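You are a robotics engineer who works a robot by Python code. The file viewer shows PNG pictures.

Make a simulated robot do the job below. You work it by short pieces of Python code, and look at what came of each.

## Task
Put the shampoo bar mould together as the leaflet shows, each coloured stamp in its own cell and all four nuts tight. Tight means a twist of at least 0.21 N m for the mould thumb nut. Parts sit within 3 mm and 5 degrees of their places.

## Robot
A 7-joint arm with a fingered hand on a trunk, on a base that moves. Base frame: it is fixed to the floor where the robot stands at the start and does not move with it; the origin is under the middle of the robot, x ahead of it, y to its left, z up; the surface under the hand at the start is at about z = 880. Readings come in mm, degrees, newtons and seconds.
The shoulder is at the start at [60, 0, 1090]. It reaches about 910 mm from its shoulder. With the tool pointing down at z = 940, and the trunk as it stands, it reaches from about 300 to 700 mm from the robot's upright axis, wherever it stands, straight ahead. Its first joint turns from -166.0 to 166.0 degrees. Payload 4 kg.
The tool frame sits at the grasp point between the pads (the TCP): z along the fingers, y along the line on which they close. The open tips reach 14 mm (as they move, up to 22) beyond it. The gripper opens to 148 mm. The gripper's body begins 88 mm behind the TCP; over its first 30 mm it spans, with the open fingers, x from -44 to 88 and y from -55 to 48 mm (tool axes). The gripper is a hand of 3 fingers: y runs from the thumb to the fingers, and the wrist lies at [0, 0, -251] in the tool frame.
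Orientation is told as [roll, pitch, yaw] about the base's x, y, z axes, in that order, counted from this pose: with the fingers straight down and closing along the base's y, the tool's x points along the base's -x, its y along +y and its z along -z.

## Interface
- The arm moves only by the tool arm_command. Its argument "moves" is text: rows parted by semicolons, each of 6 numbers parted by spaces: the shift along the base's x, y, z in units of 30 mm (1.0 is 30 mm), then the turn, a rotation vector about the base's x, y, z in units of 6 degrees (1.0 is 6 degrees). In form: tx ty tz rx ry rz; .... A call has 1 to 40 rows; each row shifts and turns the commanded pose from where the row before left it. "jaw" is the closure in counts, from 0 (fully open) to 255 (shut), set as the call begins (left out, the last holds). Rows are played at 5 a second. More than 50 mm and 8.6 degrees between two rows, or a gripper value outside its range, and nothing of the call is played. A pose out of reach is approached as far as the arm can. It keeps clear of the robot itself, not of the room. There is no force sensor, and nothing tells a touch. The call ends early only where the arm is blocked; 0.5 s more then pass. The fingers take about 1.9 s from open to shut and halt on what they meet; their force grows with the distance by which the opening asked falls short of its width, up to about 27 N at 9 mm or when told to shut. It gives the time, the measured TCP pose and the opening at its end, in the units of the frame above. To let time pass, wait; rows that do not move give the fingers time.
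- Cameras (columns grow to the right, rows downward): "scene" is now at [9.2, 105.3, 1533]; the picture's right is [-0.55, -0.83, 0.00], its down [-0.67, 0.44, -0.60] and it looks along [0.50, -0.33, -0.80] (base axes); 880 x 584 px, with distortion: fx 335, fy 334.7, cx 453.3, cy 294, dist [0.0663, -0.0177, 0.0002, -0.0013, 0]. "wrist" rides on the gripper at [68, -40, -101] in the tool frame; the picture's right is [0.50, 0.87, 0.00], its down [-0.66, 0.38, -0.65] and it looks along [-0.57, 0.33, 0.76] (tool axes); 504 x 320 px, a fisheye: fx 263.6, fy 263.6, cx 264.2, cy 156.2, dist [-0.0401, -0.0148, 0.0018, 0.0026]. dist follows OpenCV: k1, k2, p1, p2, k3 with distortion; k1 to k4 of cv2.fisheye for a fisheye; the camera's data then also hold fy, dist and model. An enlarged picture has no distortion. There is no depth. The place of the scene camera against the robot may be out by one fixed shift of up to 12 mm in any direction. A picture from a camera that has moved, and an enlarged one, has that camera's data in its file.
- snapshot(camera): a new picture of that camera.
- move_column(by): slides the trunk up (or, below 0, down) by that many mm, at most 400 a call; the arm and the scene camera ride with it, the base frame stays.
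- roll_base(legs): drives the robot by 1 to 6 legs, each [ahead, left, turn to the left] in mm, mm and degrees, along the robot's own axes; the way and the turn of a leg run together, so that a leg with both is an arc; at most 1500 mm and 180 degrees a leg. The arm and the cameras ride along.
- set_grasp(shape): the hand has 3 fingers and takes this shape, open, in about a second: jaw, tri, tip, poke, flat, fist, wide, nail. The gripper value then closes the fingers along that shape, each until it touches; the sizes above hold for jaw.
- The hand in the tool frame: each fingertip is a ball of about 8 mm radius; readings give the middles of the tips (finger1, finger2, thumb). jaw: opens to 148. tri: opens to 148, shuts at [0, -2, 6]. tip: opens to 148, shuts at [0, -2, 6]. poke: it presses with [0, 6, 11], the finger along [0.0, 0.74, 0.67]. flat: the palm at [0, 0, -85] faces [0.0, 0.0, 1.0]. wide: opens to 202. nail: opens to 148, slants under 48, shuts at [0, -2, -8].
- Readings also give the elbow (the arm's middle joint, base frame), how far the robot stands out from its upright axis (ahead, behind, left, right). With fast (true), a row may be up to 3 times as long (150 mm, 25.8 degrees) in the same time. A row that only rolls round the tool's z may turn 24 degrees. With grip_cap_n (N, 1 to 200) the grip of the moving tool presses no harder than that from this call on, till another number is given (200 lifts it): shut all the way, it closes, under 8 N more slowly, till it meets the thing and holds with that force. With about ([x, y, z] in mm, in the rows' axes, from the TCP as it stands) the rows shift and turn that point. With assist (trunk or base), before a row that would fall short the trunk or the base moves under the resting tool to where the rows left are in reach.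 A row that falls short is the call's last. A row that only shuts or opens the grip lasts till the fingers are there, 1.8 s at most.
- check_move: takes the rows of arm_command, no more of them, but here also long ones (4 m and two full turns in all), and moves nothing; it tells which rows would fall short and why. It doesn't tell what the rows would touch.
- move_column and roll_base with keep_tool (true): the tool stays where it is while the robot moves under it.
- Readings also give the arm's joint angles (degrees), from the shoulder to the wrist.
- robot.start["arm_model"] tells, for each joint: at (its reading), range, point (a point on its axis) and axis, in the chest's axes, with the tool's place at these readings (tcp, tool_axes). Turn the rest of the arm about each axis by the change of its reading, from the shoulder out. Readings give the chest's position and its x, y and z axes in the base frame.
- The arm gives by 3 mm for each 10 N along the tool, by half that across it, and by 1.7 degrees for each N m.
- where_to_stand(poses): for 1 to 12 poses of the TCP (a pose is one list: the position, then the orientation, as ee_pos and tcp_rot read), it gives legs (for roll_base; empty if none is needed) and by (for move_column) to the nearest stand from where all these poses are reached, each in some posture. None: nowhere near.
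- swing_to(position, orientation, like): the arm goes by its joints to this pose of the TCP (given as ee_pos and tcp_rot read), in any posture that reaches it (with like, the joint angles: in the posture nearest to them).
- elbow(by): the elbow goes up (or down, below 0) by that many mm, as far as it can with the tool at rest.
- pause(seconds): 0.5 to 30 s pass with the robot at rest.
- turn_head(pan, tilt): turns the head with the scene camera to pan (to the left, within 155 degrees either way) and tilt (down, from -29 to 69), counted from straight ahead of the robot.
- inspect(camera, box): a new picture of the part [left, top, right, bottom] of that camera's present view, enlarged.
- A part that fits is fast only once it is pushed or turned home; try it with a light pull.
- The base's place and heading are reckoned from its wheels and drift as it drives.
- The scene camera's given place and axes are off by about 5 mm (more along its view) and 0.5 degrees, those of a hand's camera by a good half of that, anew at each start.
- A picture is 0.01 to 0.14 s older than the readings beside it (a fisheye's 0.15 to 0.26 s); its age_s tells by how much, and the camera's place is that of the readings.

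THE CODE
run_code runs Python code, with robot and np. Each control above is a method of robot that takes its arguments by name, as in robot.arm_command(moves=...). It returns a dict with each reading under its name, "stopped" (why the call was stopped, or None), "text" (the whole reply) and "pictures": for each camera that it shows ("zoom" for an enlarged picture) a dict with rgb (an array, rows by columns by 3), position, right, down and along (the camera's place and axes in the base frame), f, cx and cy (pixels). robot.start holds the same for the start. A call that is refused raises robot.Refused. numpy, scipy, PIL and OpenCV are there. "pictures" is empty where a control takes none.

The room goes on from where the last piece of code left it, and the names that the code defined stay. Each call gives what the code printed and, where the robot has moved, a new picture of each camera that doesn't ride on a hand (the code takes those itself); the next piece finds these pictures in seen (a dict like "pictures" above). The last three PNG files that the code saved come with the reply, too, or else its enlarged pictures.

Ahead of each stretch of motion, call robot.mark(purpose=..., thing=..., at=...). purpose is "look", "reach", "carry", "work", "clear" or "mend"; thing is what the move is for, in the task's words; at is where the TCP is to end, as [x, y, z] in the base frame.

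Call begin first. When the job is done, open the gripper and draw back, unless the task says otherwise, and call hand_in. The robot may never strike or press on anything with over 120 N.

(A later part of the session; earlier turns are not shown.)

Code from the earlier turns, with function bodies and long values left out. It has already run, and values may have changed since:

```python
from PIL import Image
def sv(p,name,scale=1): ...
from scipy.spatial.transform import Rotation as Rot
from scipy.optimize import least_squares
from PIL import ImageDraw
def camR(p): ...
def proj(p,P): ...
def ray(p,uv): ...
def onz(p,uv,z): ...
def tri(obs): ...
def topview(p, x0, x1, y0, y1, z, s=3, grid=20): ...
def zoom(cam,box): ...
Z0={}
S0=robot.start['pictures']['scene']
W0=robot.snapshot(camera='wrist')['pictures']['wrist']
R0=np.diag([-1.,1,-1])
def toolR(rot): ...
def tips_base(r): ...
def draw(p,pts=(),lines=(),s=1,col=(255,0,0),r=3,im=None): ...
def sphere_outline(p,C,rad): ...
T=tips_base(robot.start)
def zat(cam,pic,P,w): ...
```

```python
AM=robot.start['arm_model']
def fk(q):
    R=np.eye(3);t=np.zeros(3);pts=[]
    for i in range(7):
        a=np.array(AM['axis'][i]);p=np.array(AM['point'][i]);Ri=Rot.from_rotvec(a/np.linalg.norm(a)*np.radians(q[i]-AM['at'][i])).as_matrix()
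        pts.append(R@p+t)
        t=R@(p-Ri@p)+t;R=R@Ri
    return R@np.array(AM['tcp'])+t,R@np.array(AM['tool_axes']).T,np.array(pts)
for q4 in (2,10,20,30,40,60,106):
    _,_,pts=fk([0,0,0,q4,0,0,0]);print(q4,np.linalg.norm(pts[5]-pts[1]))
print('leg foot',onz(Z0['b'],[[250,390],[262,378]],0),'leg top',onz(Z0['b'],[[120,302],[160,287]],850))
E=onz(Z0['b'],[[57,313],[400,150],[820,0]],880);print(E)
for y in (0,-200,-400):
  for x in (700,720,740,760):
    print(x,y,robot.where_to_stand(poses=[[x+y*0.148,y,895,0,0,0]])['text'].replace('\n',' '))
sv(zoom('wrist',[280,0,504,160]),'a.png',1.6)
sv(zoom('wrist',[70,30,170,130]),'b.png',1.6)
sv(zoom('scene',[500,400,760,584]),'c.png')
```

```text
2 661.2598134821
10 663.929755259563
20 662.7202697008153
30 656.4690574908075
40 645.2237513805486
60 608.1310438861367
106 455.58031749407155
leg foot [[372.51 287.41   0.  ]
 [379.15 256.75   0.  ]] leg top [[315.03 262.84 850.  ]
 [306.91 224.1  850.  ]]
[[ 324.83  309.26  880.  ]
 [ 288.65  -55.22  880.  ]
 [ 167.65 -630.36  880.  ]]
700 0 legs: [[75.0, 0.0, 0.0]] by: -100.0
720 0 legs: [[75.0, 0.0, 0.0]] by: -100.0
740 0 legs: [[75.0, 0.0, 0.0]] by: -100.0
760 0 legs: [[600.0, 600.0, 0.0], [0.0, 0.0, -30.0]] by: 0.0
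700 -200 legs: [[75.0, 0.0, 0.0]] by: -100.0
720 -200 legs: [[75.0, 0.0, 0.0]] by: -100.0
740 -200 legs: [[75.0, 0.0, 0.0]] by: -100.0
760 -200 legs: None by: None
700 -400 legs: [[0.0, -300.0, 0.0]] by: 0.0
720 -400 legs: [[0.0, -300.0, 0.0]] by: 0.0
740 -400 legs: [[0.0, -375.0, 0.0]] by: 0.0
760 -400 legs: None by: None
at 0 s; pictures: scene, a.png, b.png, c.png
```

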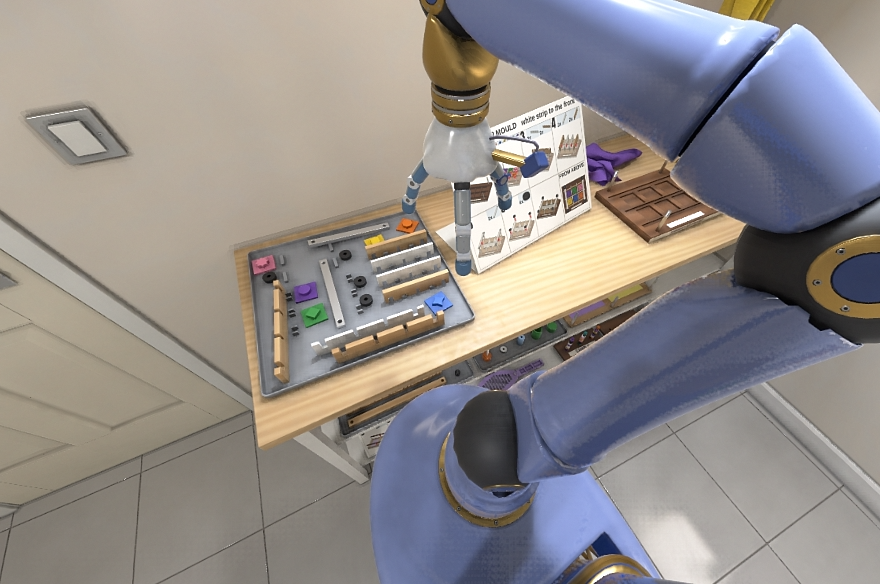

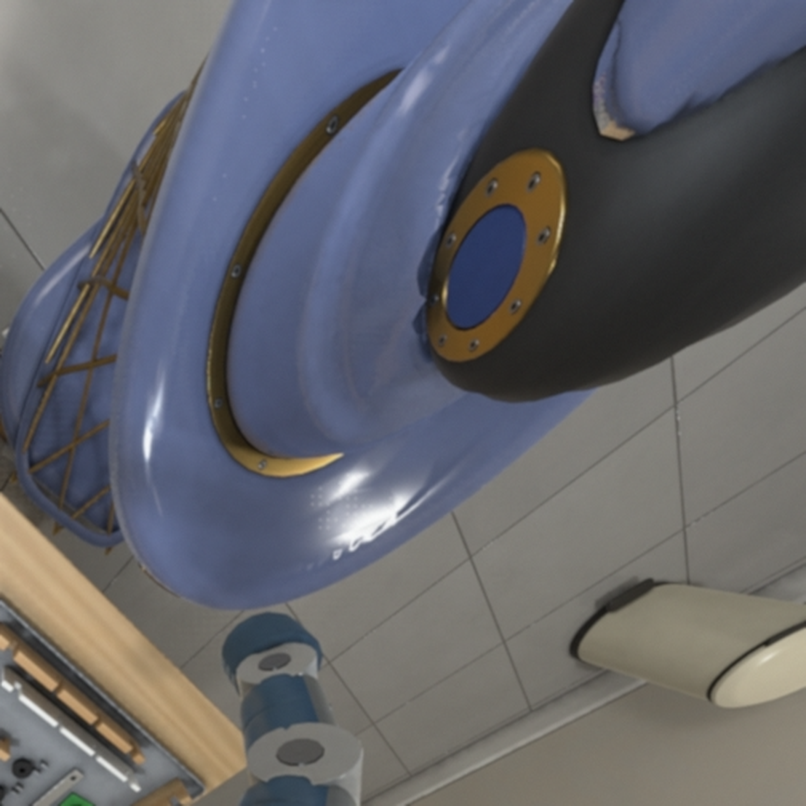

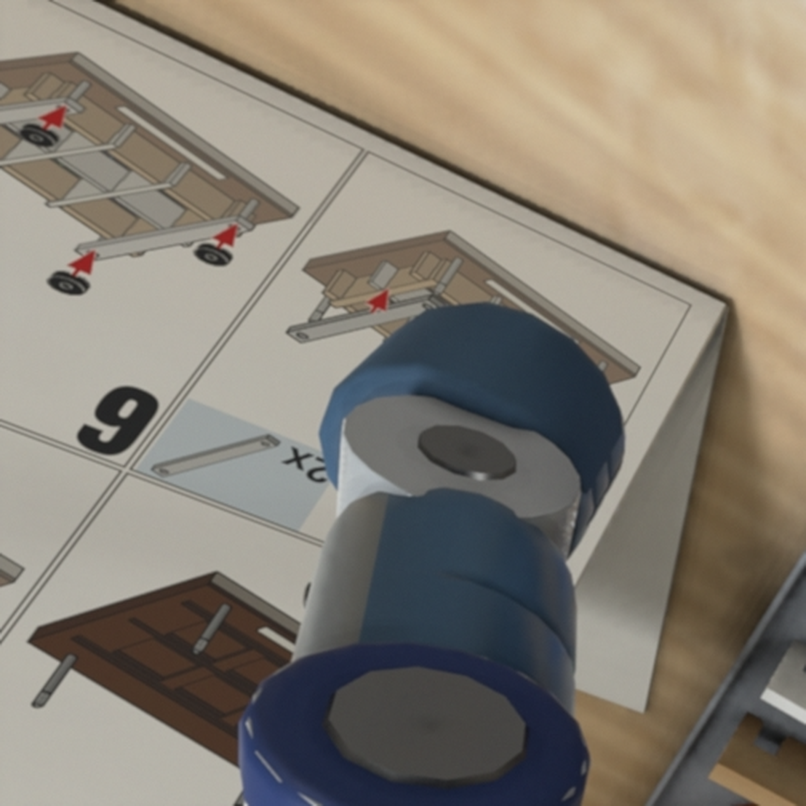

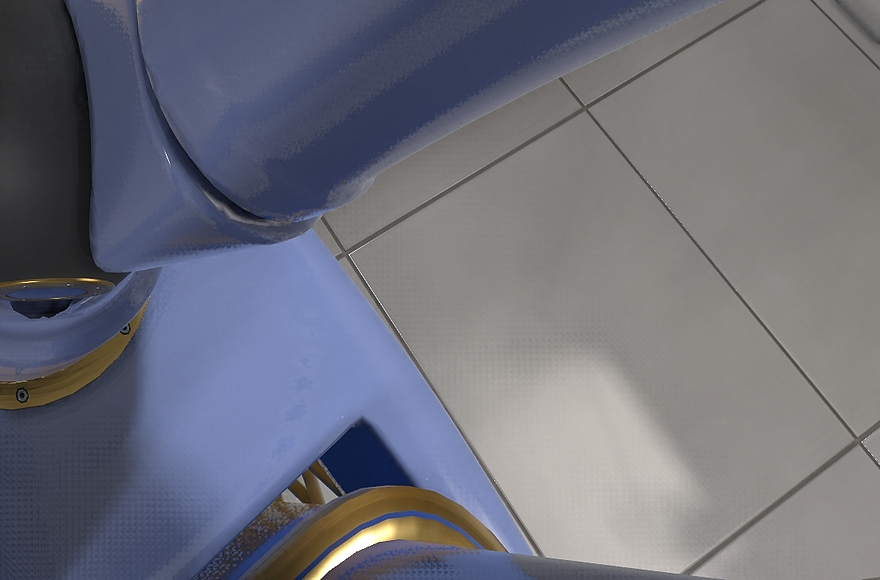

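```python
from scipy.ndimage import map_coordinates, gaussian_filter
def rz(a):
    a=np.radians(a);return np.array([[np.cos(a),-np.sin(a),0],[np.sin(a),np.cos(a),0],[0,0,1]])
def inpoly(pts,poly):
    x,y=pts[...,0],pts[...,1];ins=np.zeros(x.shape,bool);n=len(poly)
    for i in range(n):
        x1,y1=poly[i];x2,y2=poly[(i+1)%n]
        if y1!=y2: ins^=((y1>y)!=(y2>y))&(x<(x2-x1)*(y-y1)/(y2-y1)+x1)
    return ins
class Prism:
    # poly (ccw) in local xy, z0..z1 local, pose R,t
    def __init__(s,poly,z0,z1,R=np.eye(3),t=(0,0,0),top=True,bottom=True,vert=True,smooth=False,occl=True):
        s.poly=np.array(poly,float);s.z0=z0;s.z1=z1;s.R=np.array(R);s.t=np.array(t,float);s.top=top;s.bottom=bottom;s.vert=vert and not smooth;s.smooth=smooth;s.occl=occl
    def segs(s):
        n=len(s.poly);o=[]
        for i in range(n):
            a=s.poly[i];b=s.poly[(i+1)%n]
            if s.top:o.append([[*a,s.z1],[*b,s.z1]])
            if s.bottom:o.append([[*a,s.z0],[*b,s.z0]])
            if s.vert:o.append([[*a,s.z0],[*a,s.z1]])
        return np.array(o).reshape(-1,2,3)@s.R.T+s.t
    def hides(s,X,C):
        if not s.occl: return np.zeros(len(X),bool)
        Xl=(X-s.t)@s.R;Cl=(C-s.t)@s.R;d=Cl-Xl;d/=np.linalg.norm(d,axis=1)[:,None]
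        ts=np.r_[np.arange(0.6,12,0.4),np.arange(12,130,1.5)]
        Q=Xl[:,None,:]+d[:,None,:]*ts[None,:,None]
        m=(Q[...,2]>s.z0+.03)&(Q[...,2]<s.z1-.03)
        lo=s.poly.min(0);hi=s.poly.max(0)
        m&=(Q[...,0]>lo[0]+.03)&(Q[...,0]<hi[0]-.03)&(Q[...,1]>lo[1]+.03)&(Q[...,1]<hi[1]-.03)
        if m.any():
            idx=np.where(m);m2=np.zeros(m.shape,bool);m2[idx]=inpoly(Q[idx][:,:2],s.poly);m=m2
        return m.any(1)
class Segs:
    def __init__(s,S): s.S=np.array(S,float).reshape(-1,2,3)
    def segs(s): return s.S
    def hides(s,X,C): return np.zeros(len(X),bool)
class Caps:
    def __init__(s,a,b,r): s.a=np.array(a,float);s.b=np.array(b,float);s.r=r
    def segs(s): return np.zeros((0,2,3))
    def hides(s,X,C):
        h=np.zeros(len(X),bool);d=X-C;L=np.linalg.norm(d,axis=1);d=d/L[:,None]
        for t in np.linspace(0,1,max(2,int(np.linalg.norm(s.b-s.a)/s.r*3))):
            c=s.a+(s.b-s.a)*t-C;al=d@c;h|=(c@c-al**2<s.r**2)&(al<L)&(al>0)
        return h
def allsegs(objs): return np.concatenate([o.segs() for o in objs])
def samples(objs,p,step,occ=(),margin=3):
    S=allsegs(objs);L=np.linalg.norm(S[:,1]-S[:,0],axis=1);I=[];T=[]
    for i,l in enumerate(L):
        n=max(1,int(l/step));tt=(np.arange(n)+.5)/n
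        if l>8: tt=tt[(tt*l>1.2)&((1-tt)*l>1.2)]
        I+=[i]*len(tt);T+=list(tt)
    I=np.array(I);T=np.array(T);X=S[I,0]+(S[I,1]-S[I,0])*T[:,None]
    uv=proj(p,X);H,W=p['rgb'].shape[:2]
    ok=(uv[:,0]>margin)&(uv[:,0]<W-margin)&(uv[:,1]>margin)&(uv[:,1]<H-margin)&((X-p['position'])@p['along']>5)
    I,T,X=I[ok],T[ok],X[ok];ok=np.ones(len(I),bool)
    for o in list(objs)+list(occ):
        if ok.any(): ok[ok]=~o.hides(X[ok],p['position'])
    return I[ok],T[ok]
def grad_img(p,sig):
    key=('g',sig)
    if key not in p:
        im=np.log(p['rgb'].astype(np.float32)+25)*100
        p[key]=np.stack([gaussian_filter(im[...,c],sig) for c in range(3)])
    return p[key]
def measure(objs,p,rng,step=2.,occ=(),sig=1.0,thr=0.5):
    I,T=samples(objs,p,step,occ);S=allsegs(objs)
    if len(I)==0: return I,T,np.zeros((0,2)),np.zeros((0,2)),np.zeros(0)
    D=S[I,1]-S[I,0];X=S[I,0]+D*T[:,None];D/=np.linalg.norm(D,axis=1)[:,None]
    uv=proj(p,X);tg=proj(p,X+D*.2)-uv;tl=np.linalg.norm(tg,axis=1);tg/=tl[:,None]+1e-9;nr=np.c_[-tg[:,1],tg[:,0]]
    dist=np.linalg.norm(X-p['position'],axis=1);ppm=p['f']/dist
    R=max(2.,rng*np.median(ppm));ss=np.arange(-R-1,R+1.01,.5);G=grad_img(p,sig);prof=0
    for k in (-1.5,-.75,0,.75,1.5):
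        Q=uv[:,None,:]+nr[:,None,:]*ss[None,:,None]+(tg*k)[:,None,:]
        prof=prof+np.stack([map_coordinates(G[c],[Q[...,1],Q[...,0]],order=1,mode='nearest') for c in range(3)],-1)/5
    g=np.linalg.norm(prof[:,2:]-prof[:,:-2],axis=2)/1.732;s2=ss[1:-1]
    pk=np.zeros(g.shape,bool);pk[:,1:-1]=(g[:,1:-1]>=g[:,:-2])&(g[:,1:-1]>g[:,2:])
    sc=np.where(pk,np.sqrt(g)*np.exp(-.5*(s2/(R*.6))**2),0);j=sc.argmax(1).clip(1,g.shape[1]-2);n=np.arange(len(j))
    a,b,c=g[n,j-1],g[n,j],g[n,j+1];off=s2[j]+.5*np.clip(.5*(a-c)/(a-2*b+c-1e-9),-1,1)
    ok=(sc.max(1)>0)&(b>thr)&(tl>.03*ppm)
    w=np.sqrt(np.clip(b/3,0,1))/ppm
    return I[ok],T[ok],(uv+nr*off[:,None])[ok],nr[ok],w[ok]
def edge_res(objs,p,m):
    I,T,uv,nr,w=m
    if len(I)==0: return np.zeros(0)
    S=allsegs(objs);X=S[I,0]+(S[I,1]-S[I,0])*T[:,None]
    return ((proj(p,X)-uv)*nr).sum(1)*w
def fit(model,x0,pics,rngs=(3,2,1.2,.8,.6),prior=None,occ=(),step=2.,verbose=True,sig=1.0):
    x=np.array(x0,float);x0=x.copy()
    for rg in rngs:
        ms=[measure(model(x),p,rg,step,occ,sig) for p in pics]
        def f(x):
            o=model(x);r=[edge_res(o,p,m) for p,m in zip(pics,ms)]
            r=np.concatenate(r);s=max(.12,rg/5);r=np.sign(r)*s*np.sqrt(np.log1p((r/s)**2))
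            return np.r_[r,(x-x0)/np.array(prior)*.3] if prior is not None else r
        x=x+least_squares(lambda d:f(x+d),np.zeros(len(x)),diff_step=None,max_nfev=30).x
    rs=[edge_res(model(x),p,m) for p,m in zip(pics,ms)]
    if verbose: print('fit',x,'n',[len(r) for r in rs],'med',[round(float(np.median(abs(r))),2) if len(r) else None for r in rs])
    return x
def overlay(p,objs,s=1,occ=(),col=(255,0,0),step=1.,im=None):
    if im is None:
        im=Image.fromarray(p['rgb'])
        if s!=1: im=im.resize((int(im.width*s),int(im.height*s)),Image.BICUBIC)
    I,T=samples(objs,p,step,occ);S=allsegs(objs);d=ImageDraw.Draw(im)
    if len(I):
        for u,v in (proj(p,S[I,0]+(S[I,1]-S[I,0])*T[:,None])+.5)*s-.5: d.rectangle([u-.3,v-.3,u+.7,v+.7],fill=col)
    return im
def rect(a,b): return np.array([[-a/2,-b/2],[a/2,-b/2],[a/2,b/2],[-a/2,b/2]])
def ngon(n,r,ph=0): t=np.radians(ph)+np.arange(n)*2*np.pi/n;return np.c_[np.cos(t),np.sin(t)]*np.array(r)[...,None]
def star(n,ro,ri,ph=0): return ngon(2*n,np.tile([ro,ri],n),ph)
def bosspoly(k,a,b=0):
    return {'blue':lambda:star(4,a,b),'pink':lambda:star(8,a,b),'purple':lambda:ngon(24,a),'green':lambda:ngon(4,a),'yellow':lambda:ngon(4,a,45),'orange':lambda:ngon(8,a,22.5)}[k]()
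def stamp(k,R,t,w=48,h=5,hb=8,a=17,b=9):
    return [Prism(rect(w,w),0,h,R,t),Prism(bosspoly(k,a,b),h,h+hb,R,t,smooth=(k=='purple'))]
print(onz(Z0['bl'],[[253,268],[501,129],[668,325],[418,470]],888))
print(onz(Z0['bl'],[[401,194],[545,214],[515,334],[370,312],[468,219],[512,272],[446,307],[403,257]],896))
c=onz(Z0['bl'],[[253,268],[501,129],[668,325],[418,470]],888).mean(0)
m=lambda x:stamp('blue',rz(x[2]),[x[0],x[1],883],*x[3:])
xb=fit(m,[c[0],c[1],0,48,5,8,19,9],[Z0['bl']],prior=[20,20,20,5,5,5,5,5])
overlay(Z0['bl'],m(xb)).save('a.png')
```

```text
[[ 430.85  -90.09  888.  ]
 [ 432.66 -138.94  888.  ]
 [ 384.2  -140.32  888.  ]
 [ 382.65  -91.99  888.  ]]
[[ 425.13 -115.26  896.  ]
 [ 408.84 -132.66  896.  ]
 [ 391.51 -115.97  896.  ]
 [ 407.88  -98.9   896.  ]
 [ 414.86 -121.7   896.  ]
 [ 402.02 -122.03  896.  ]
 [ 402.02 -109.56  896.  ]
 [ 414.2  -108.95  896.  ]]
fit [ 406.26 -114.67    1.74   48.08    7.72    8.07   16.69    8.65] n [176] med [0.05]
at 0 s; pictures: a.png
```

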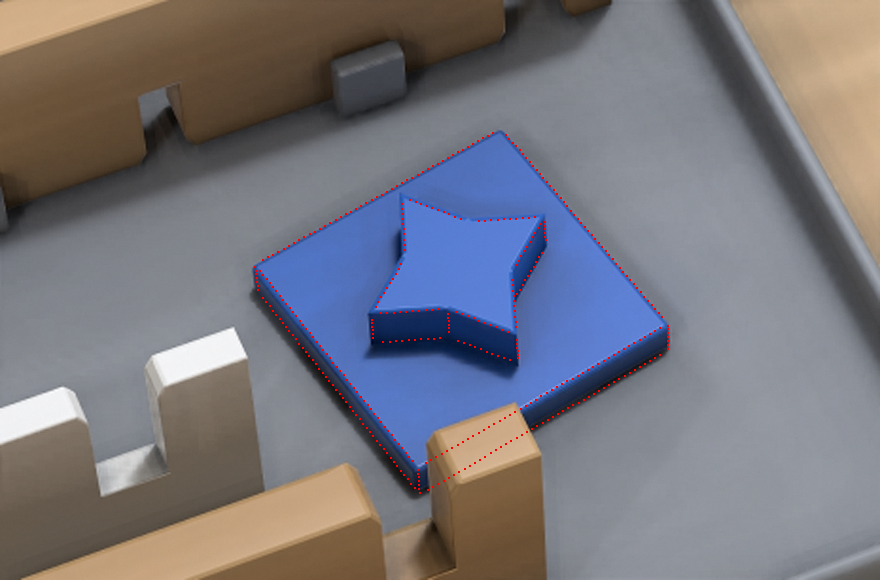

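```python
Z0['lw']=zat('scene',S0,[400,30,900],150); sv(Z0['lw'],'a.png')
Z0['lw2']=zat('scene',S0,[530,205,900],170); sv(Z0['lw2'],'b.png')
Z0['cw']=zat('scene',S0,[550,-110,900],130); sv(Z0['cw'],'c.png')
```

```text
at 0 s; pictures: a.png, b.png, c.png
```

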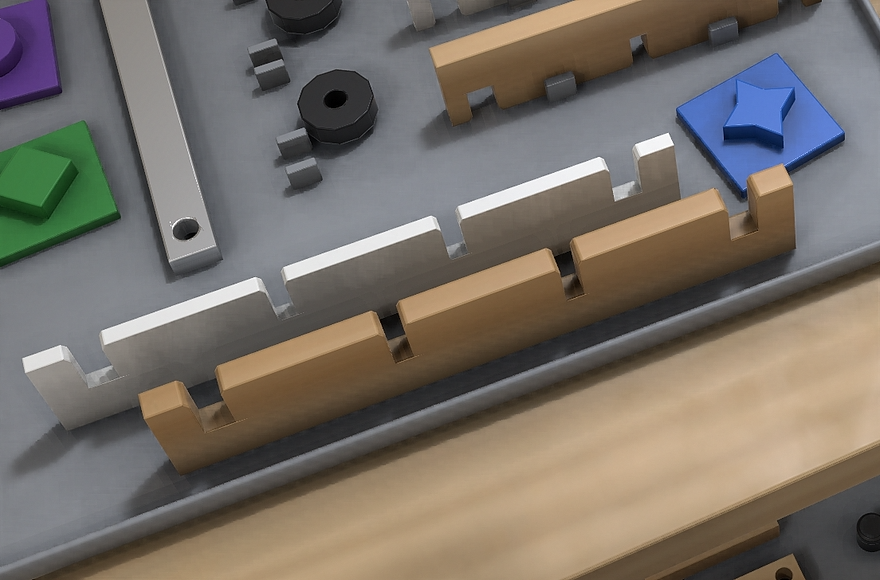

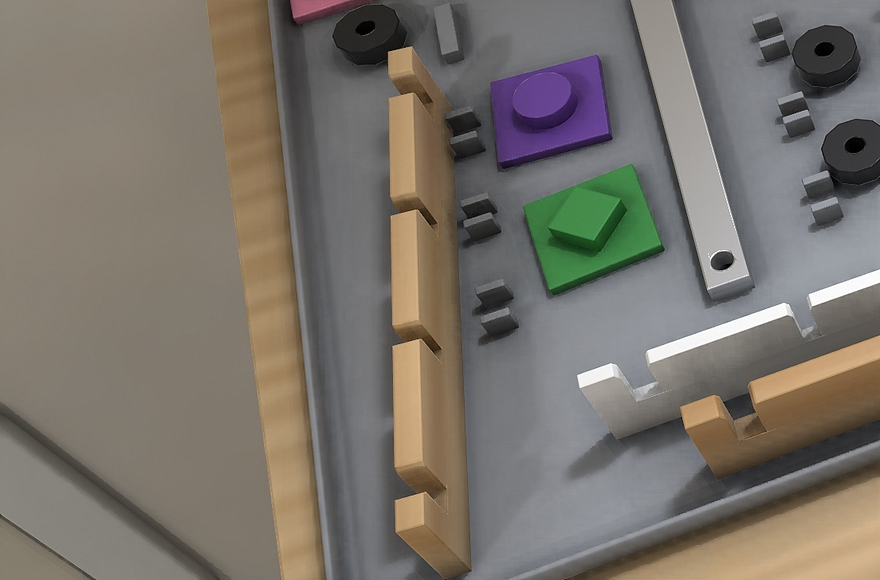

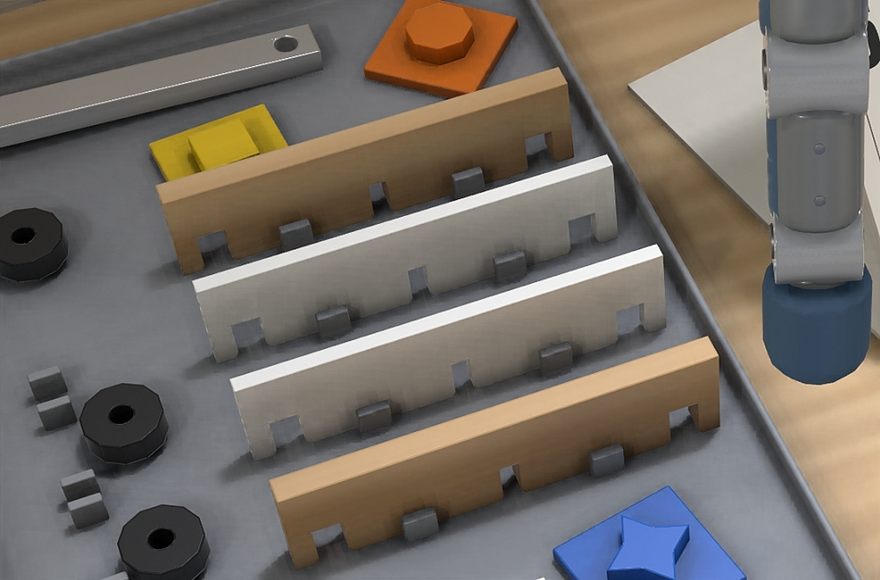

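```python
RW=np.array([[1,0,0],[0,0,-1],[0,1,0]],float)  # local x length, local y up
def longprof(L,H,sd,xo,xi,wo,wi):
    P=[[-L/2,0],[L/2,0],[L/2,H]]
    for c,w in ((xo,wo),(xi,wi),(-xi,wi),(-xo,wo)): P+=[[c+w/2,H],[c+w/2,H-sd],[c-w/2,H-sd],[c-w/2,H]]
    return P+[[-L/2,H]]
def crossprof(L,H,sd,xo,wo,wi):
    P=[[-L/2,0]]
    for c,w in ((-xo,wo),(0,wi),(xo,wo)): P+=[[c-w/2,0],[c-w/2,sd],[c+w/2,sd],[c+w/2,0]]
    return P+[[L/2,0],[L/2,H],[-L/2,H]]
def longwall(R,t,th,L=236,H=40,sd=18,xo=97,xi=32,wo=11,wi=7): return [Prism(longprof(L,H,sd,xo,xi,wo,wi),-th/2,th/2,R@RW,t)]
def crosswall(R,t,th,L=160,H=36,sd=14,xo=62,wo=11,wi=7): return [Prism(crossprof(L,H,sd,xo,wo,wi),-th/2,th/2,R@RW,t)]
def height(p,ub,ut,z):
    B=onz(p,[ub],z)[0];zs=np.arange(z,z+90,.1);e=np.linalg.norm(proj(p,np.c_[np.full(len(zs),B[0]),np.full(len(zs),B[1]),zs])-ut,axis=1);return B,zs[e.argmin()]-z,e.min()
p=Z0['lw'];print(height(p,[795,248],[792,189],883),height(p,[179,472],[143,419],883),height(p,[66,429],[27,376],883))
H=42
print(onz(p,[[139,394],[143,419],[782,165],[792,189],[24,357],[27,376],[669,134],[674,150]],883+H))
p=Z0['lw2'];print(height(p,[470,570],[424,524],883));print(onz(p,[[388,52],[411,46],[395,500],[424,492],[396,531],[424,524]],883+H))
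p=Z0['cw'];print(height(p,[719,426],[717,354],883),height(p,[298,568],[275,501],883))
print(onz(p,[[270,481],[275,501],[709,337],[717,354],[230,380],[233,392],[657,244],[662,254],[193,281],[195,292],[607,156],[611,165],[157,184],[160,201],[559,68],[567,83]],883+36))
```

```text
(array([351.98, -96.38, 883.  ]), np.float64(41.60000000000946), np.float64(0.5240299975987351)) (array([394.26, 137.29, 883.  ]), np.float64(42.600000000009686), np.float64(2.1358171594499287)) (array([432.71, 165.02, 883.  ]), np.float64(41.20000000000937), np.float64(1.1406489476327735))
[[404.28 135.64 925.  ]
 [394.54 138.01 925.  ]
 [362.82 -98.63 925.  ]
 [351.81 -96.04 925.  ]
 [439.81 163.66 925.  ]
 [432.09 165.31 925.  ]
 [398.   -70.69 925.  ]
 [390.7  -68.58 925.  ]]
(array([409.53, 232.27, 883.  ]), np.float64(43.80000000000996), np.float64(0.27273769955093835))
[[643.44 179.41 925.  ]
 [641.24 169.83 925.  ]
 [426.13 238.92 925.  ]
 [423.39 228.93 925.  ]
 [413.6  242.17 925.  ]
 [410.66 232.73 925.  ]]
(array([ 448.61, -170.76,  883.  ]), np.float64(40.80000000000928), np.float64(0.6607553208935394)) (array([476.4 , -13.05, 883.  ]), np.float64(39.90000000000907), np.float64(4.039611483762226))
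[[ 488.31  -14.84  919.  ]
 [ 479.7   -12.47  919.  ]
 [ 460.39 -174.6   919.  ]
 [ 452.13 -172.66  919.  ]
 [ 536.45  -22.94  919.  ]
 [ 530.9   -21.44  919.  ]
 [ 509.03 -183.07  919.  ]
 [ 503.77 -181.95  919.  ]
 [ 586.54  -32.12  919.  ]
 [ 581.22  -30.43  919.  ]
 [ 558.31 -191.38  919.  ]
 [ 553.36 -190.15  919.  ]
 [ 639.09  -41.84  919.  ]
 [ 630.29  -39.05  919.  ]
 [ 610.48 -200.9   919.  ]
 [ 601.38 -199.17  919.  ]]
at 0 s; pictures: none, as the robot has not moved
```

```python
def lwm(x):
    d=x[11:]
    return longwall(rz(x[2]),[x[0],x[1],883],x[9],*d)+longwall(rz(x[5]),[x[3],x[4],883],x[10],*d)+longwall(rz(x[8]),[x[6],x[7],883],x[9],*d)
xl=fit(lwm,[378.4,19.7,80, 415.2,47.4,80, 527.2,206,-15.2, 10,7.5, 238,42,18,99,33,11,7],[Z0['lw'],Z0['lw2']],prior=[10]*9+[3]*9)
overlay(Z0['lw'],lwm(xl)).save('a.png')
def cwm(x):
    d=x[14:];o=[]
    for i in range(4): o+=crosswall(rz(x[3*i+2]),[x[3*i],x[3*i+1],883],x[12] if i in(0,3) else x[13],*d)
    return o
x0=[]
for a in ([[270,481],[275,501],[709,337],[717,354]],[[230,380],[233,392],[657,244],[662,254]],[[193,281],[195,292],[607,156],[611,165]],[[157,184],[160,201],[559,68],[567,83]]):
    c=onz(Z0['cw'],a,883+40).mean(0);x0+=[c[0],c[1],80.2]
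xc=fit(cwm,x0+[9,6,161,40,15,64,12,8],[Z0['cw']],prior=[10]*12+[3]*8)
overlay(Z0['cw'],cwm(xc)).save('b.png')
```

```text
fit [377.49  19.64  80.1  414.61  47.64  80.11 525.06 205.62 -15.29  10.15   6.14 237.67  44.7   22.94  98.7   32.24  11.06   7.08] n [905, 842] med [0.04, 0.07]
fit [ 467.34  -92.44   80.15  517.1  -101.23   80.15  566.78 -110.     80.16  616.35 -118.78   80.23   10.37    6.31  161.43   39.75   17.81   66.57   11.18
    7.17] n [1328] med [0.05]
at 0 s; pictures: a.png, b.png
```

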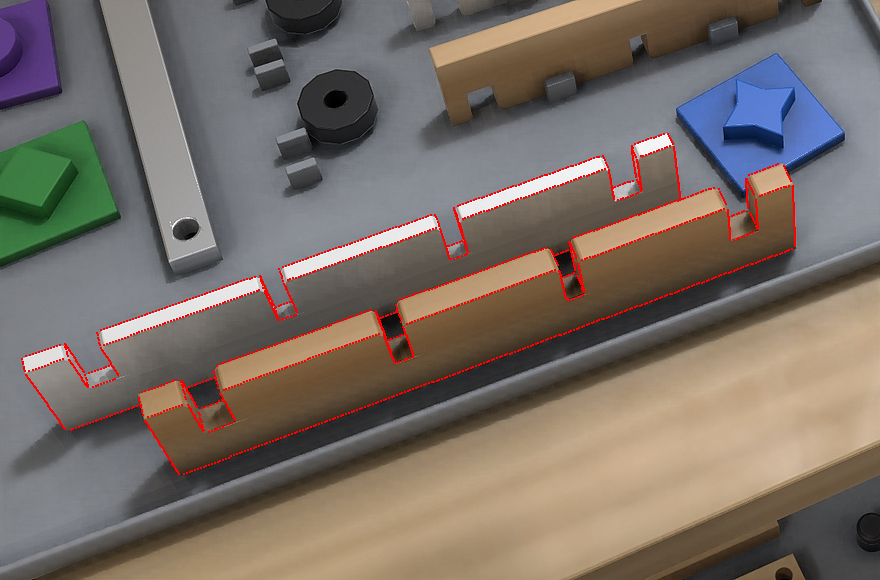

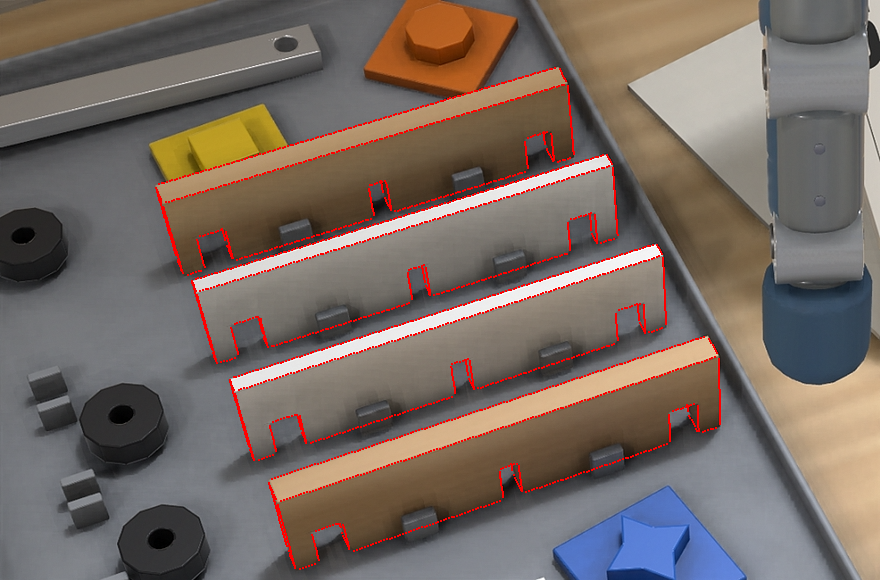

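```python
from scipy.interpolate import CubicSpline, PchipInterpolator
ST={k:v for k,v in robot.start.items()}
def upd(r,show=True):
    global ST
    ST={**ST,**{k:v for k,v in r.items() if k not in('pictures',)}}
    if show: print('t',r.get('t'),'pos',ST['ee_pos'],'rot',ST['tcp_rot'],'gap',ST['finger_gap'],'tips',ST['fingertips'],'\n q',ST['joint angles'],'base',ST['robot x, y, heading'],'chest',ST['chest position'],'stop',r.get('stopped'))
    return r
def pos(): return np.array(ST['ee_pos'],float)
def Rtool(): return toolR(ST['tcp_rot'])
def Ryaw(a): return rz(a)@R0
def jawc(gap): return int(round(np.clip(255*(1-gap/148),0,255)))
def fmt(rows): return '; '.join(' '.join('%.4f'%v for v in np.r_[r[:3]/30,r[3:]/6]) for r in rows)
def path_rows(pts,R1=None,v=40,w=7.5,rot_span=(0,1),blend=40,vend=0,nmin=1):
    # polyline from the present place through pts, corners rounded, eased speed
    P=[pos()]+[np.array(p,float) for p in pts];Q=[P[0]]
    for i in range(1,len(P)-1):
        a=P[i-1]-P[i];b=P[i+1]-P[i];la=np.linalg.norm(a);lb=np.linalg.norm(b);bl=blend[i-1] if np.ndim(blend) else blend
        A=P[i]+a/la*min(bl,la*(.9 if i==1 else .5));B=P[i]+b/lb*min(bl,lb*(.9 if i==len(P)-2 else .5))
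        Q+=[(1-t)**2*A+2*t*(1-t)*P[i]+t*t*B for t in np.linspace(0,1,12)]
    Q=np.array(Q+[P[-1]]);s=np.r_[0,np.cumsum(np.linalg.norm(np.diff(Q,axis=0),axis=1)+1e-9)];L=s[-1]
    rv=np.zeros(3) if R1 is None else (np.array(R1,float) if np.ndim(R1)==1 else np.degrees(Rot.from_matrix(R1@Rtool().T).as_rotvec()))
    for n in range(nmin,41):
        k=np.arange(n)+.5;ra=max(1,min(3.5,n/3));sp=np.minimum(1,np.minimum(k/ra,(n-k)/ra));u=np.r_[0,np.cumsum(sp)]/sp.sum()
        X=np.stack([np.interp(u*L,s,Q[:,j]) for j in range(3)],1);g=np.clip((u-rot_span[0])/(rot_span[1]-rot_span[0]),0,1)
        rows=np.c_[np.diff(X,axis=0),np.diff(g)[:,None]*rv]
        if np.linalg.norm(rows[:,:3],axis=1).max()<=v and np.linalg.norm(rows[:,3:],axis=1).max()<=w: return rows
    raise ValueError('too long')
def play(rows,show=True,**kw):
    r=robot.arm_command(moves=fmt(np.atleast_2d(np.array(rows,float))),**kw);upd(r,show);return r
def go(pts,R1=None,gap=None,v=40,w=7.5,rot_span=(0,1),blend=40,nmin=1,show=True,**kw):
    if np.ndim(pts)==1: pts=[pts]
    if gap is not None: kw['jaw']=jawc(gap)
    return play(path_rows(pts,R1,v,w,rot_span,blend,nmin=nmin),show,**kw)
def chk(pts,R1=None,**kw):
    if np.ndim(pts)==1: pts=[pts]
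    return robot.check_move(moves=fmt(path_rows(pts,R1,**kw)))['text']
# more start pictures for calibration (nothing moves)
Z0['w2']=zoom('wrist',[160,60,280,180]);Z0['w3']=zoom('wrist',[250,50,390,190]);Z0['w4']=zoom('wrist',[240,140,340,240]);Z0['w5']=zoom('wrist',[130,120,250,220])
Z0['far']=zat('scene',S0,[720,100,885],120)
ST0=dict(ST)
print(chk([406,-115,1010],Ryaw(31.7)))
robot.mark(purpose='reach',thing='blue stamp',at=[406,-115,905])
r=go([406,-115,1010],Ryaw(31.7),gap=46,v=35)
print(r['text'],list(r['pictures']))
W1=robot.snapshot(camera='wrist')['pictures']['wrist'];sv(W1,'a.png',2)
S1=robot.snapshot(camera='scene')['pictures']['scene']
Z1={};ST1=dict(ST)
Z1['h']=zat('scene',S1,pos()+[0,0,40],150);sv(Z1['h'],'b.png')
Z1['leaf']=zoom('scene',[440,85,610,280]);sv(Z1['leaf'],'c.png')
```

```text
every row is in reach
fingertips at the last pose, as now bent (base frame): [[324.0, -118.0, 1004.0], [445.0, -43.0, 1004.0], [449.0, -185.0, 1004.0]]
t 2.5 pos [407.7, -115.7, 1010.0] rot [0.0, 0.2, 31.6] gap 45.0 tips [[24.5, 14.0, 4.4], [-24.7, 14.9, 4.7], [0.0, -30.9, 6.3]] 
 q [-93.4, -38.3, -90.1, 117.6, -41.8, 68.7, -100.3] base [0.9, 2.8, -0.1] chest [0.7, -0.7, 1088.8] stop None
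t: 2.5
ee_pos: [407.7, -115.7, 1010.0]
tcp_rot: [0.0, 0.2, 31.6]
finger_gap: 45.0
shape: jaw
fingertips: [[24.5, 14.0, 4.4], [-24.7, 14.9, 4.7], [0.0, -30.9, 6.3]]
joint angles: [-93.4, -38.3, -90.1, 117.6, -41.8, 68.7, -100.3]
elbow: [110.9, -204.9, 1356.0]
joints allow a turn about the tool's z of: [300.0, -90.0]
trunk travel left (down, up): [-525.0, 65.0]
robot x, y, heading: [0.9, 2.8, -0.1]
stands out: [456.0, 285.0, 301.0, 284.0]
chest position: [0.7, -0.7, 1088.8]
chest axes: [[1.0, 0.0, -0.0001], [0.0, 1.0, -0.0001], [0.0001, 0.0001, 1.0]]
head pan, tilt: [-33.4, 53.4] []
at 2 s; pictures: scene, a.png, b.png, c.png
```

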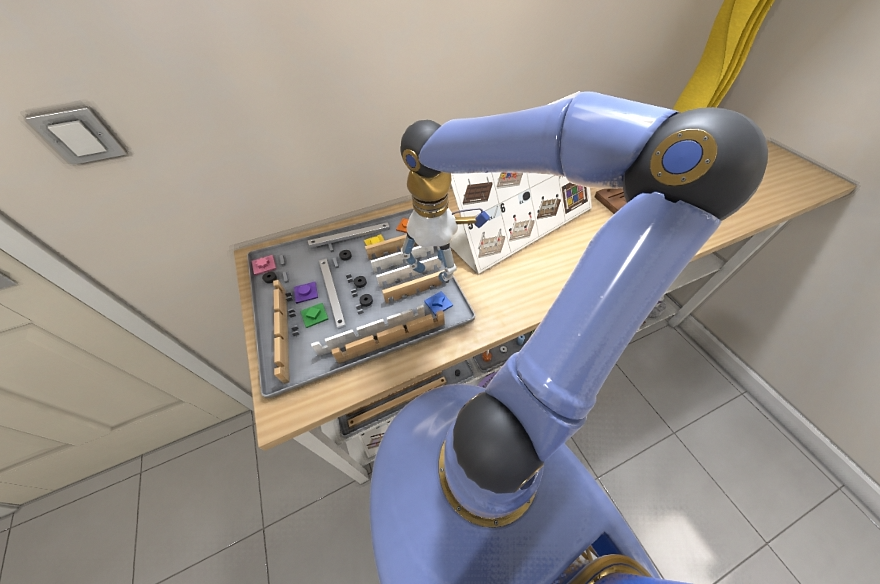

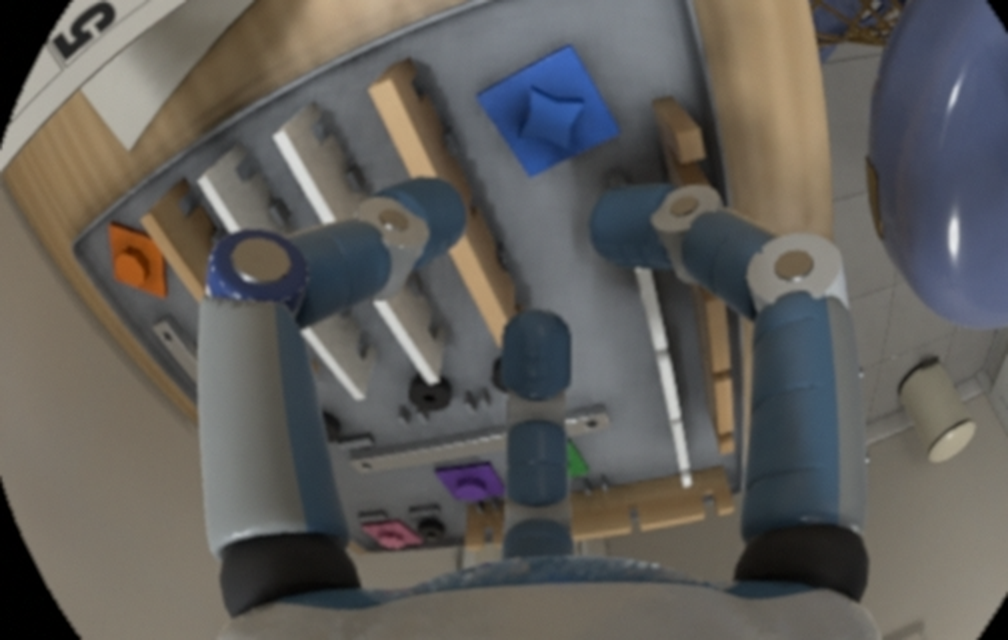

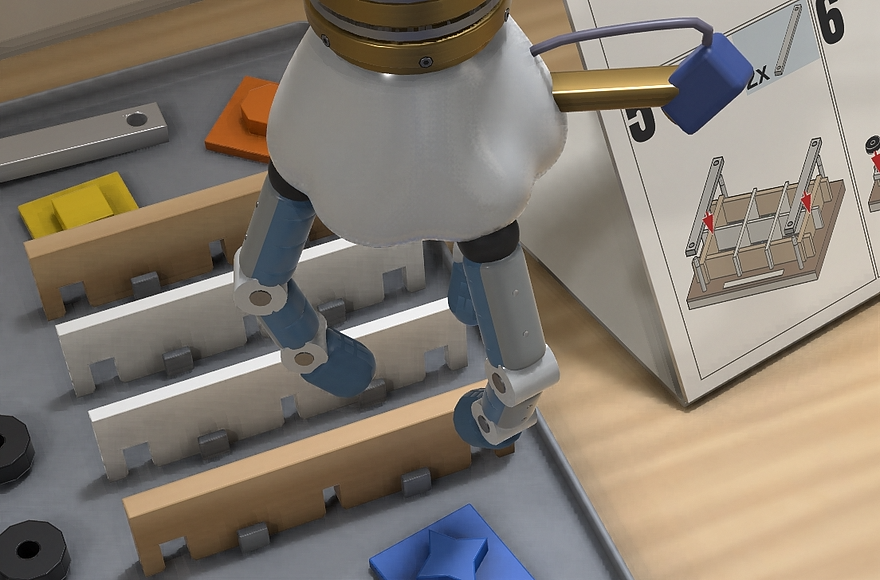

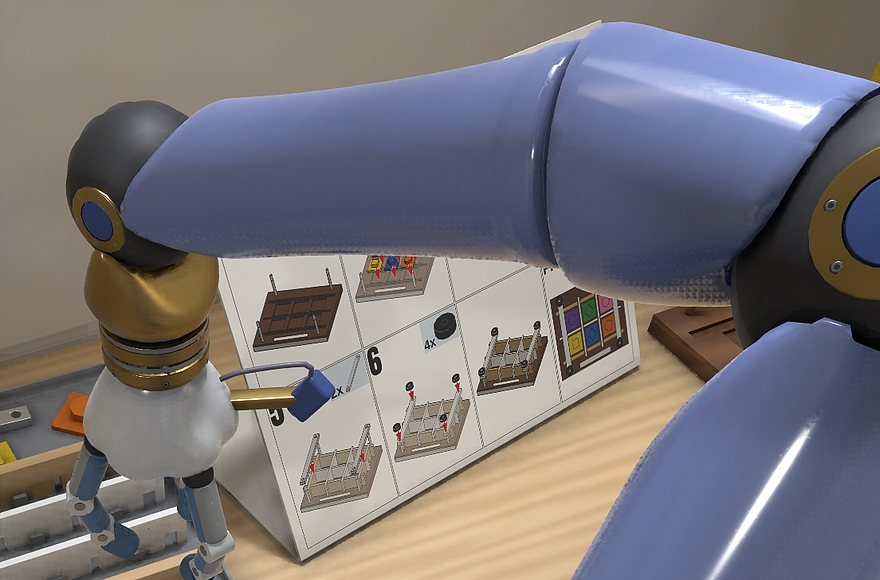

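```python
Z1['w1']=zoom('wrist',[215,0,365,150]);Z1['w2']=zoom('wrist',[60,20,250,210]);Z1['w3']=zoom('wrist',[170,70,370,270]);Z1['w4']=zoom('wrist',[280,40,420,260])
Z1['f']=zat('scene',S1,pos()+[0,0,25],85)
T=tips_base(ST)
draw(Z1['w3'],T,[sphere_outline(Z1['w3'],c,8) for c in T],s=2).save('a.png')
draw(Z1['f'],T,[sphere_outline(Z1['f'],c,8) for c in T]).save('b.png')
overlay(Z1['w1'],m(xb)+lwm(xl)+cwm(xc),s=2).save('c.png')
print(W1['position'],Rtool().T@(W1['position']-pos()),camR(W1)@Rtool())
print(S1['position'],camR(S1)-camR(S0))
np.set_printoptions(precision=4);print(camR(W1)@Rtool());print(camR(W0)@toolR(ST0['tcp_rot']));np.set_printoptions(precision=2)
```

```text
[ 370.  -183.5 1111.1] [  67.99  -37.99 -100.86] [[ 0.5   0.87  0.  ]
 [-0.65  0.38 -0.66]
 [-0.57  0.33  0.76]]
[   9.5  105.4 1533. ] [[ 0.  0.  0.]
 [-0.  0.  0.]
 [-0. -0.  0.]]
[[ 0.4998  0.8661  0.0001]
 [-0.6543  0.3778 -0.6551]
 [-0.5675  0.3273  0.7555]]
[[ 0.5001  0.866  -0.0004]
 [-0.6561  0.3787 -0.6527]
 [-0.5651  0.3266  0.7577]]
at 2 s; pictures: a.png, b.png, c.png
```

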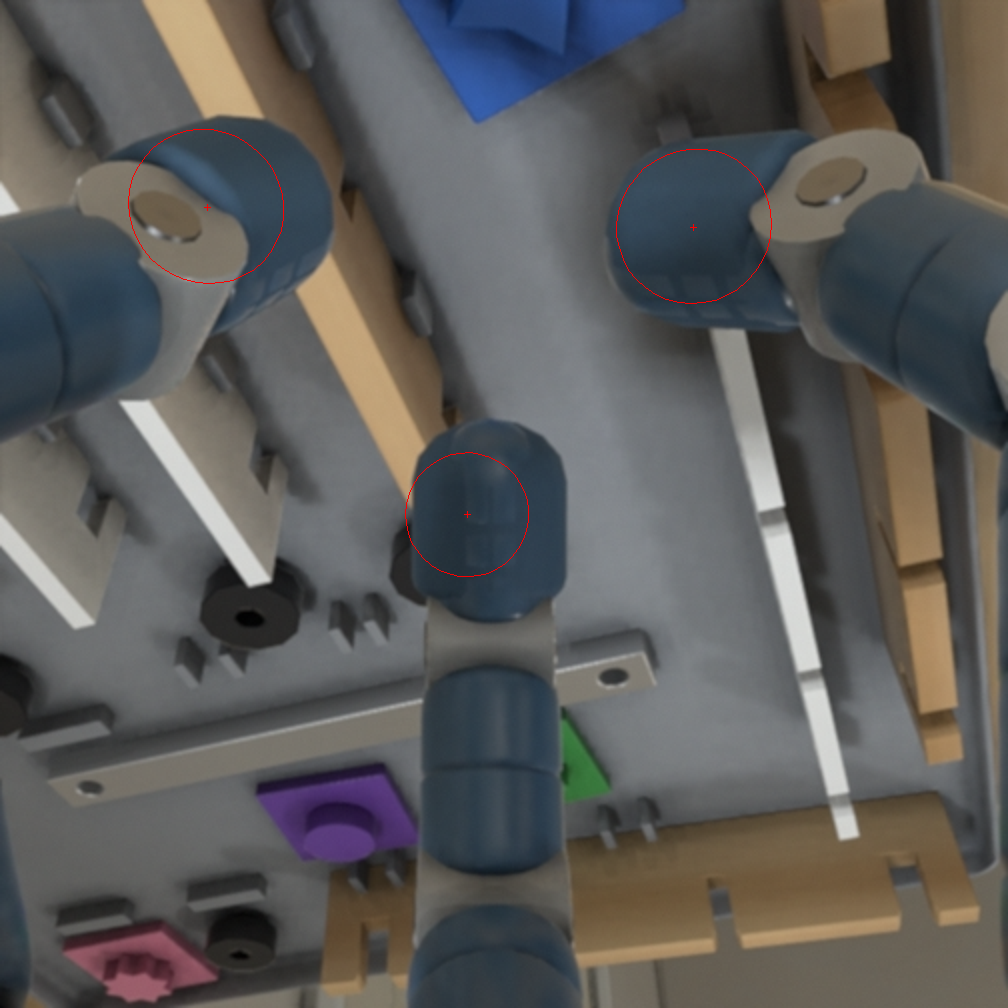

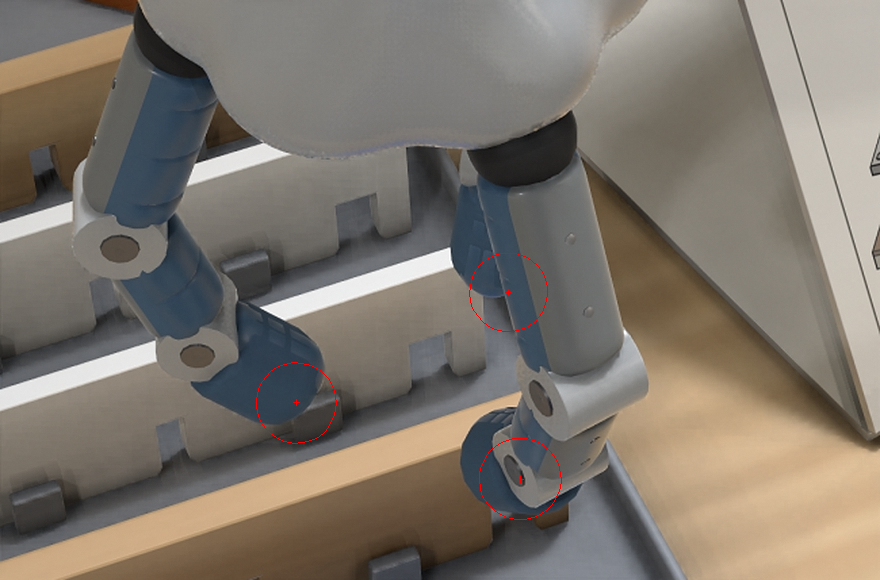

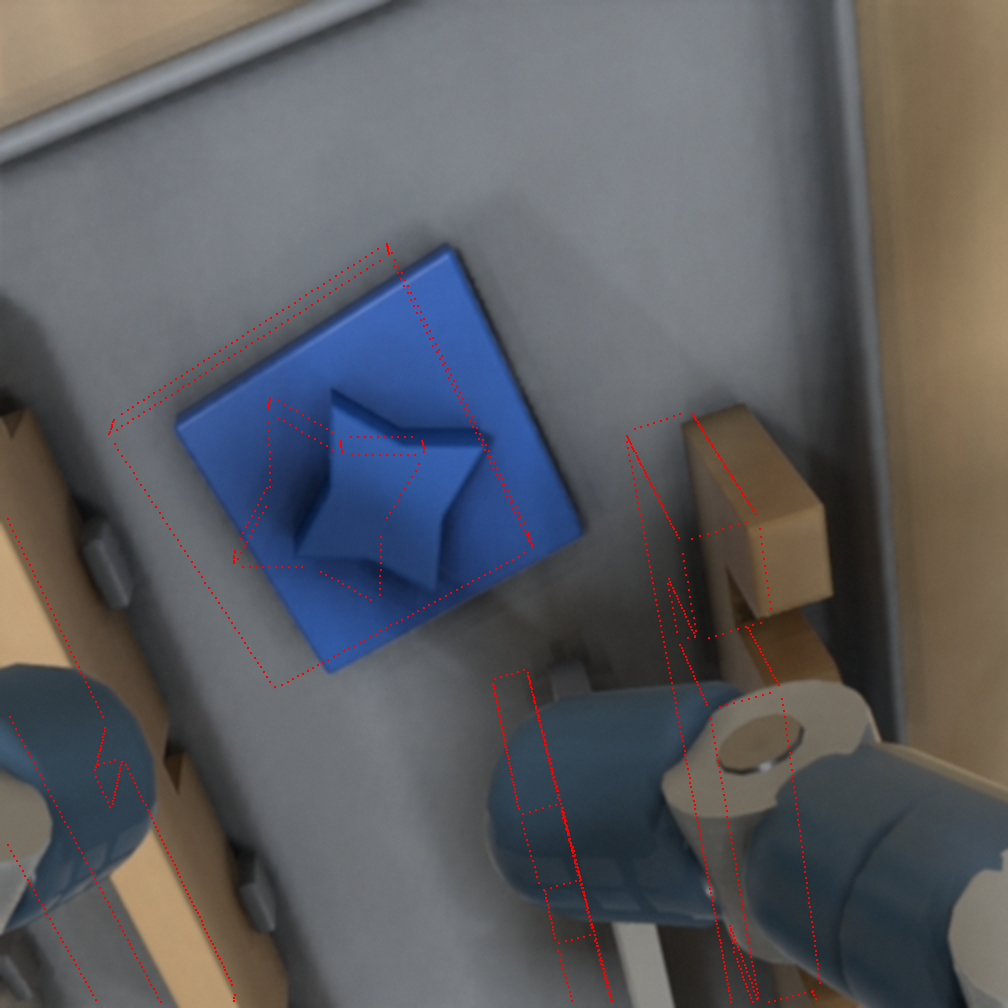

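```python
r=robot.snapshot(camera='wrist');print(r['text']);print([k for k in r])
print(r['pictures']['wrist']['position'],W1['position'],Z1['w3']['position'])
r=robot.check_move(moves='0 0 0 0 0 0');print(r['text'])
print([m_ for m_ in dir(robot) if not m_.startswith('_')])
print(seen.keys(),seen['scene']['position'])
```

```text
taken
['stopped', 'text', 'taken', 'pictures']
[ 370.  -183.5 1111.1] [ 370.  -183.5 1111.1] [ 370.  -183.5 1111.1]
every row is in reach
fingertips at the last pose, as now bent (base frame): [[377.0, -116.0, 1005.0], [420.0, -90.0, 1005.0], [423.0, -142.0, 1004.0]]
['Refused', 'start']
dict_keys(['scene']) [   9.5  105.4 1533. ]
at 2 s; pictures: scene
```

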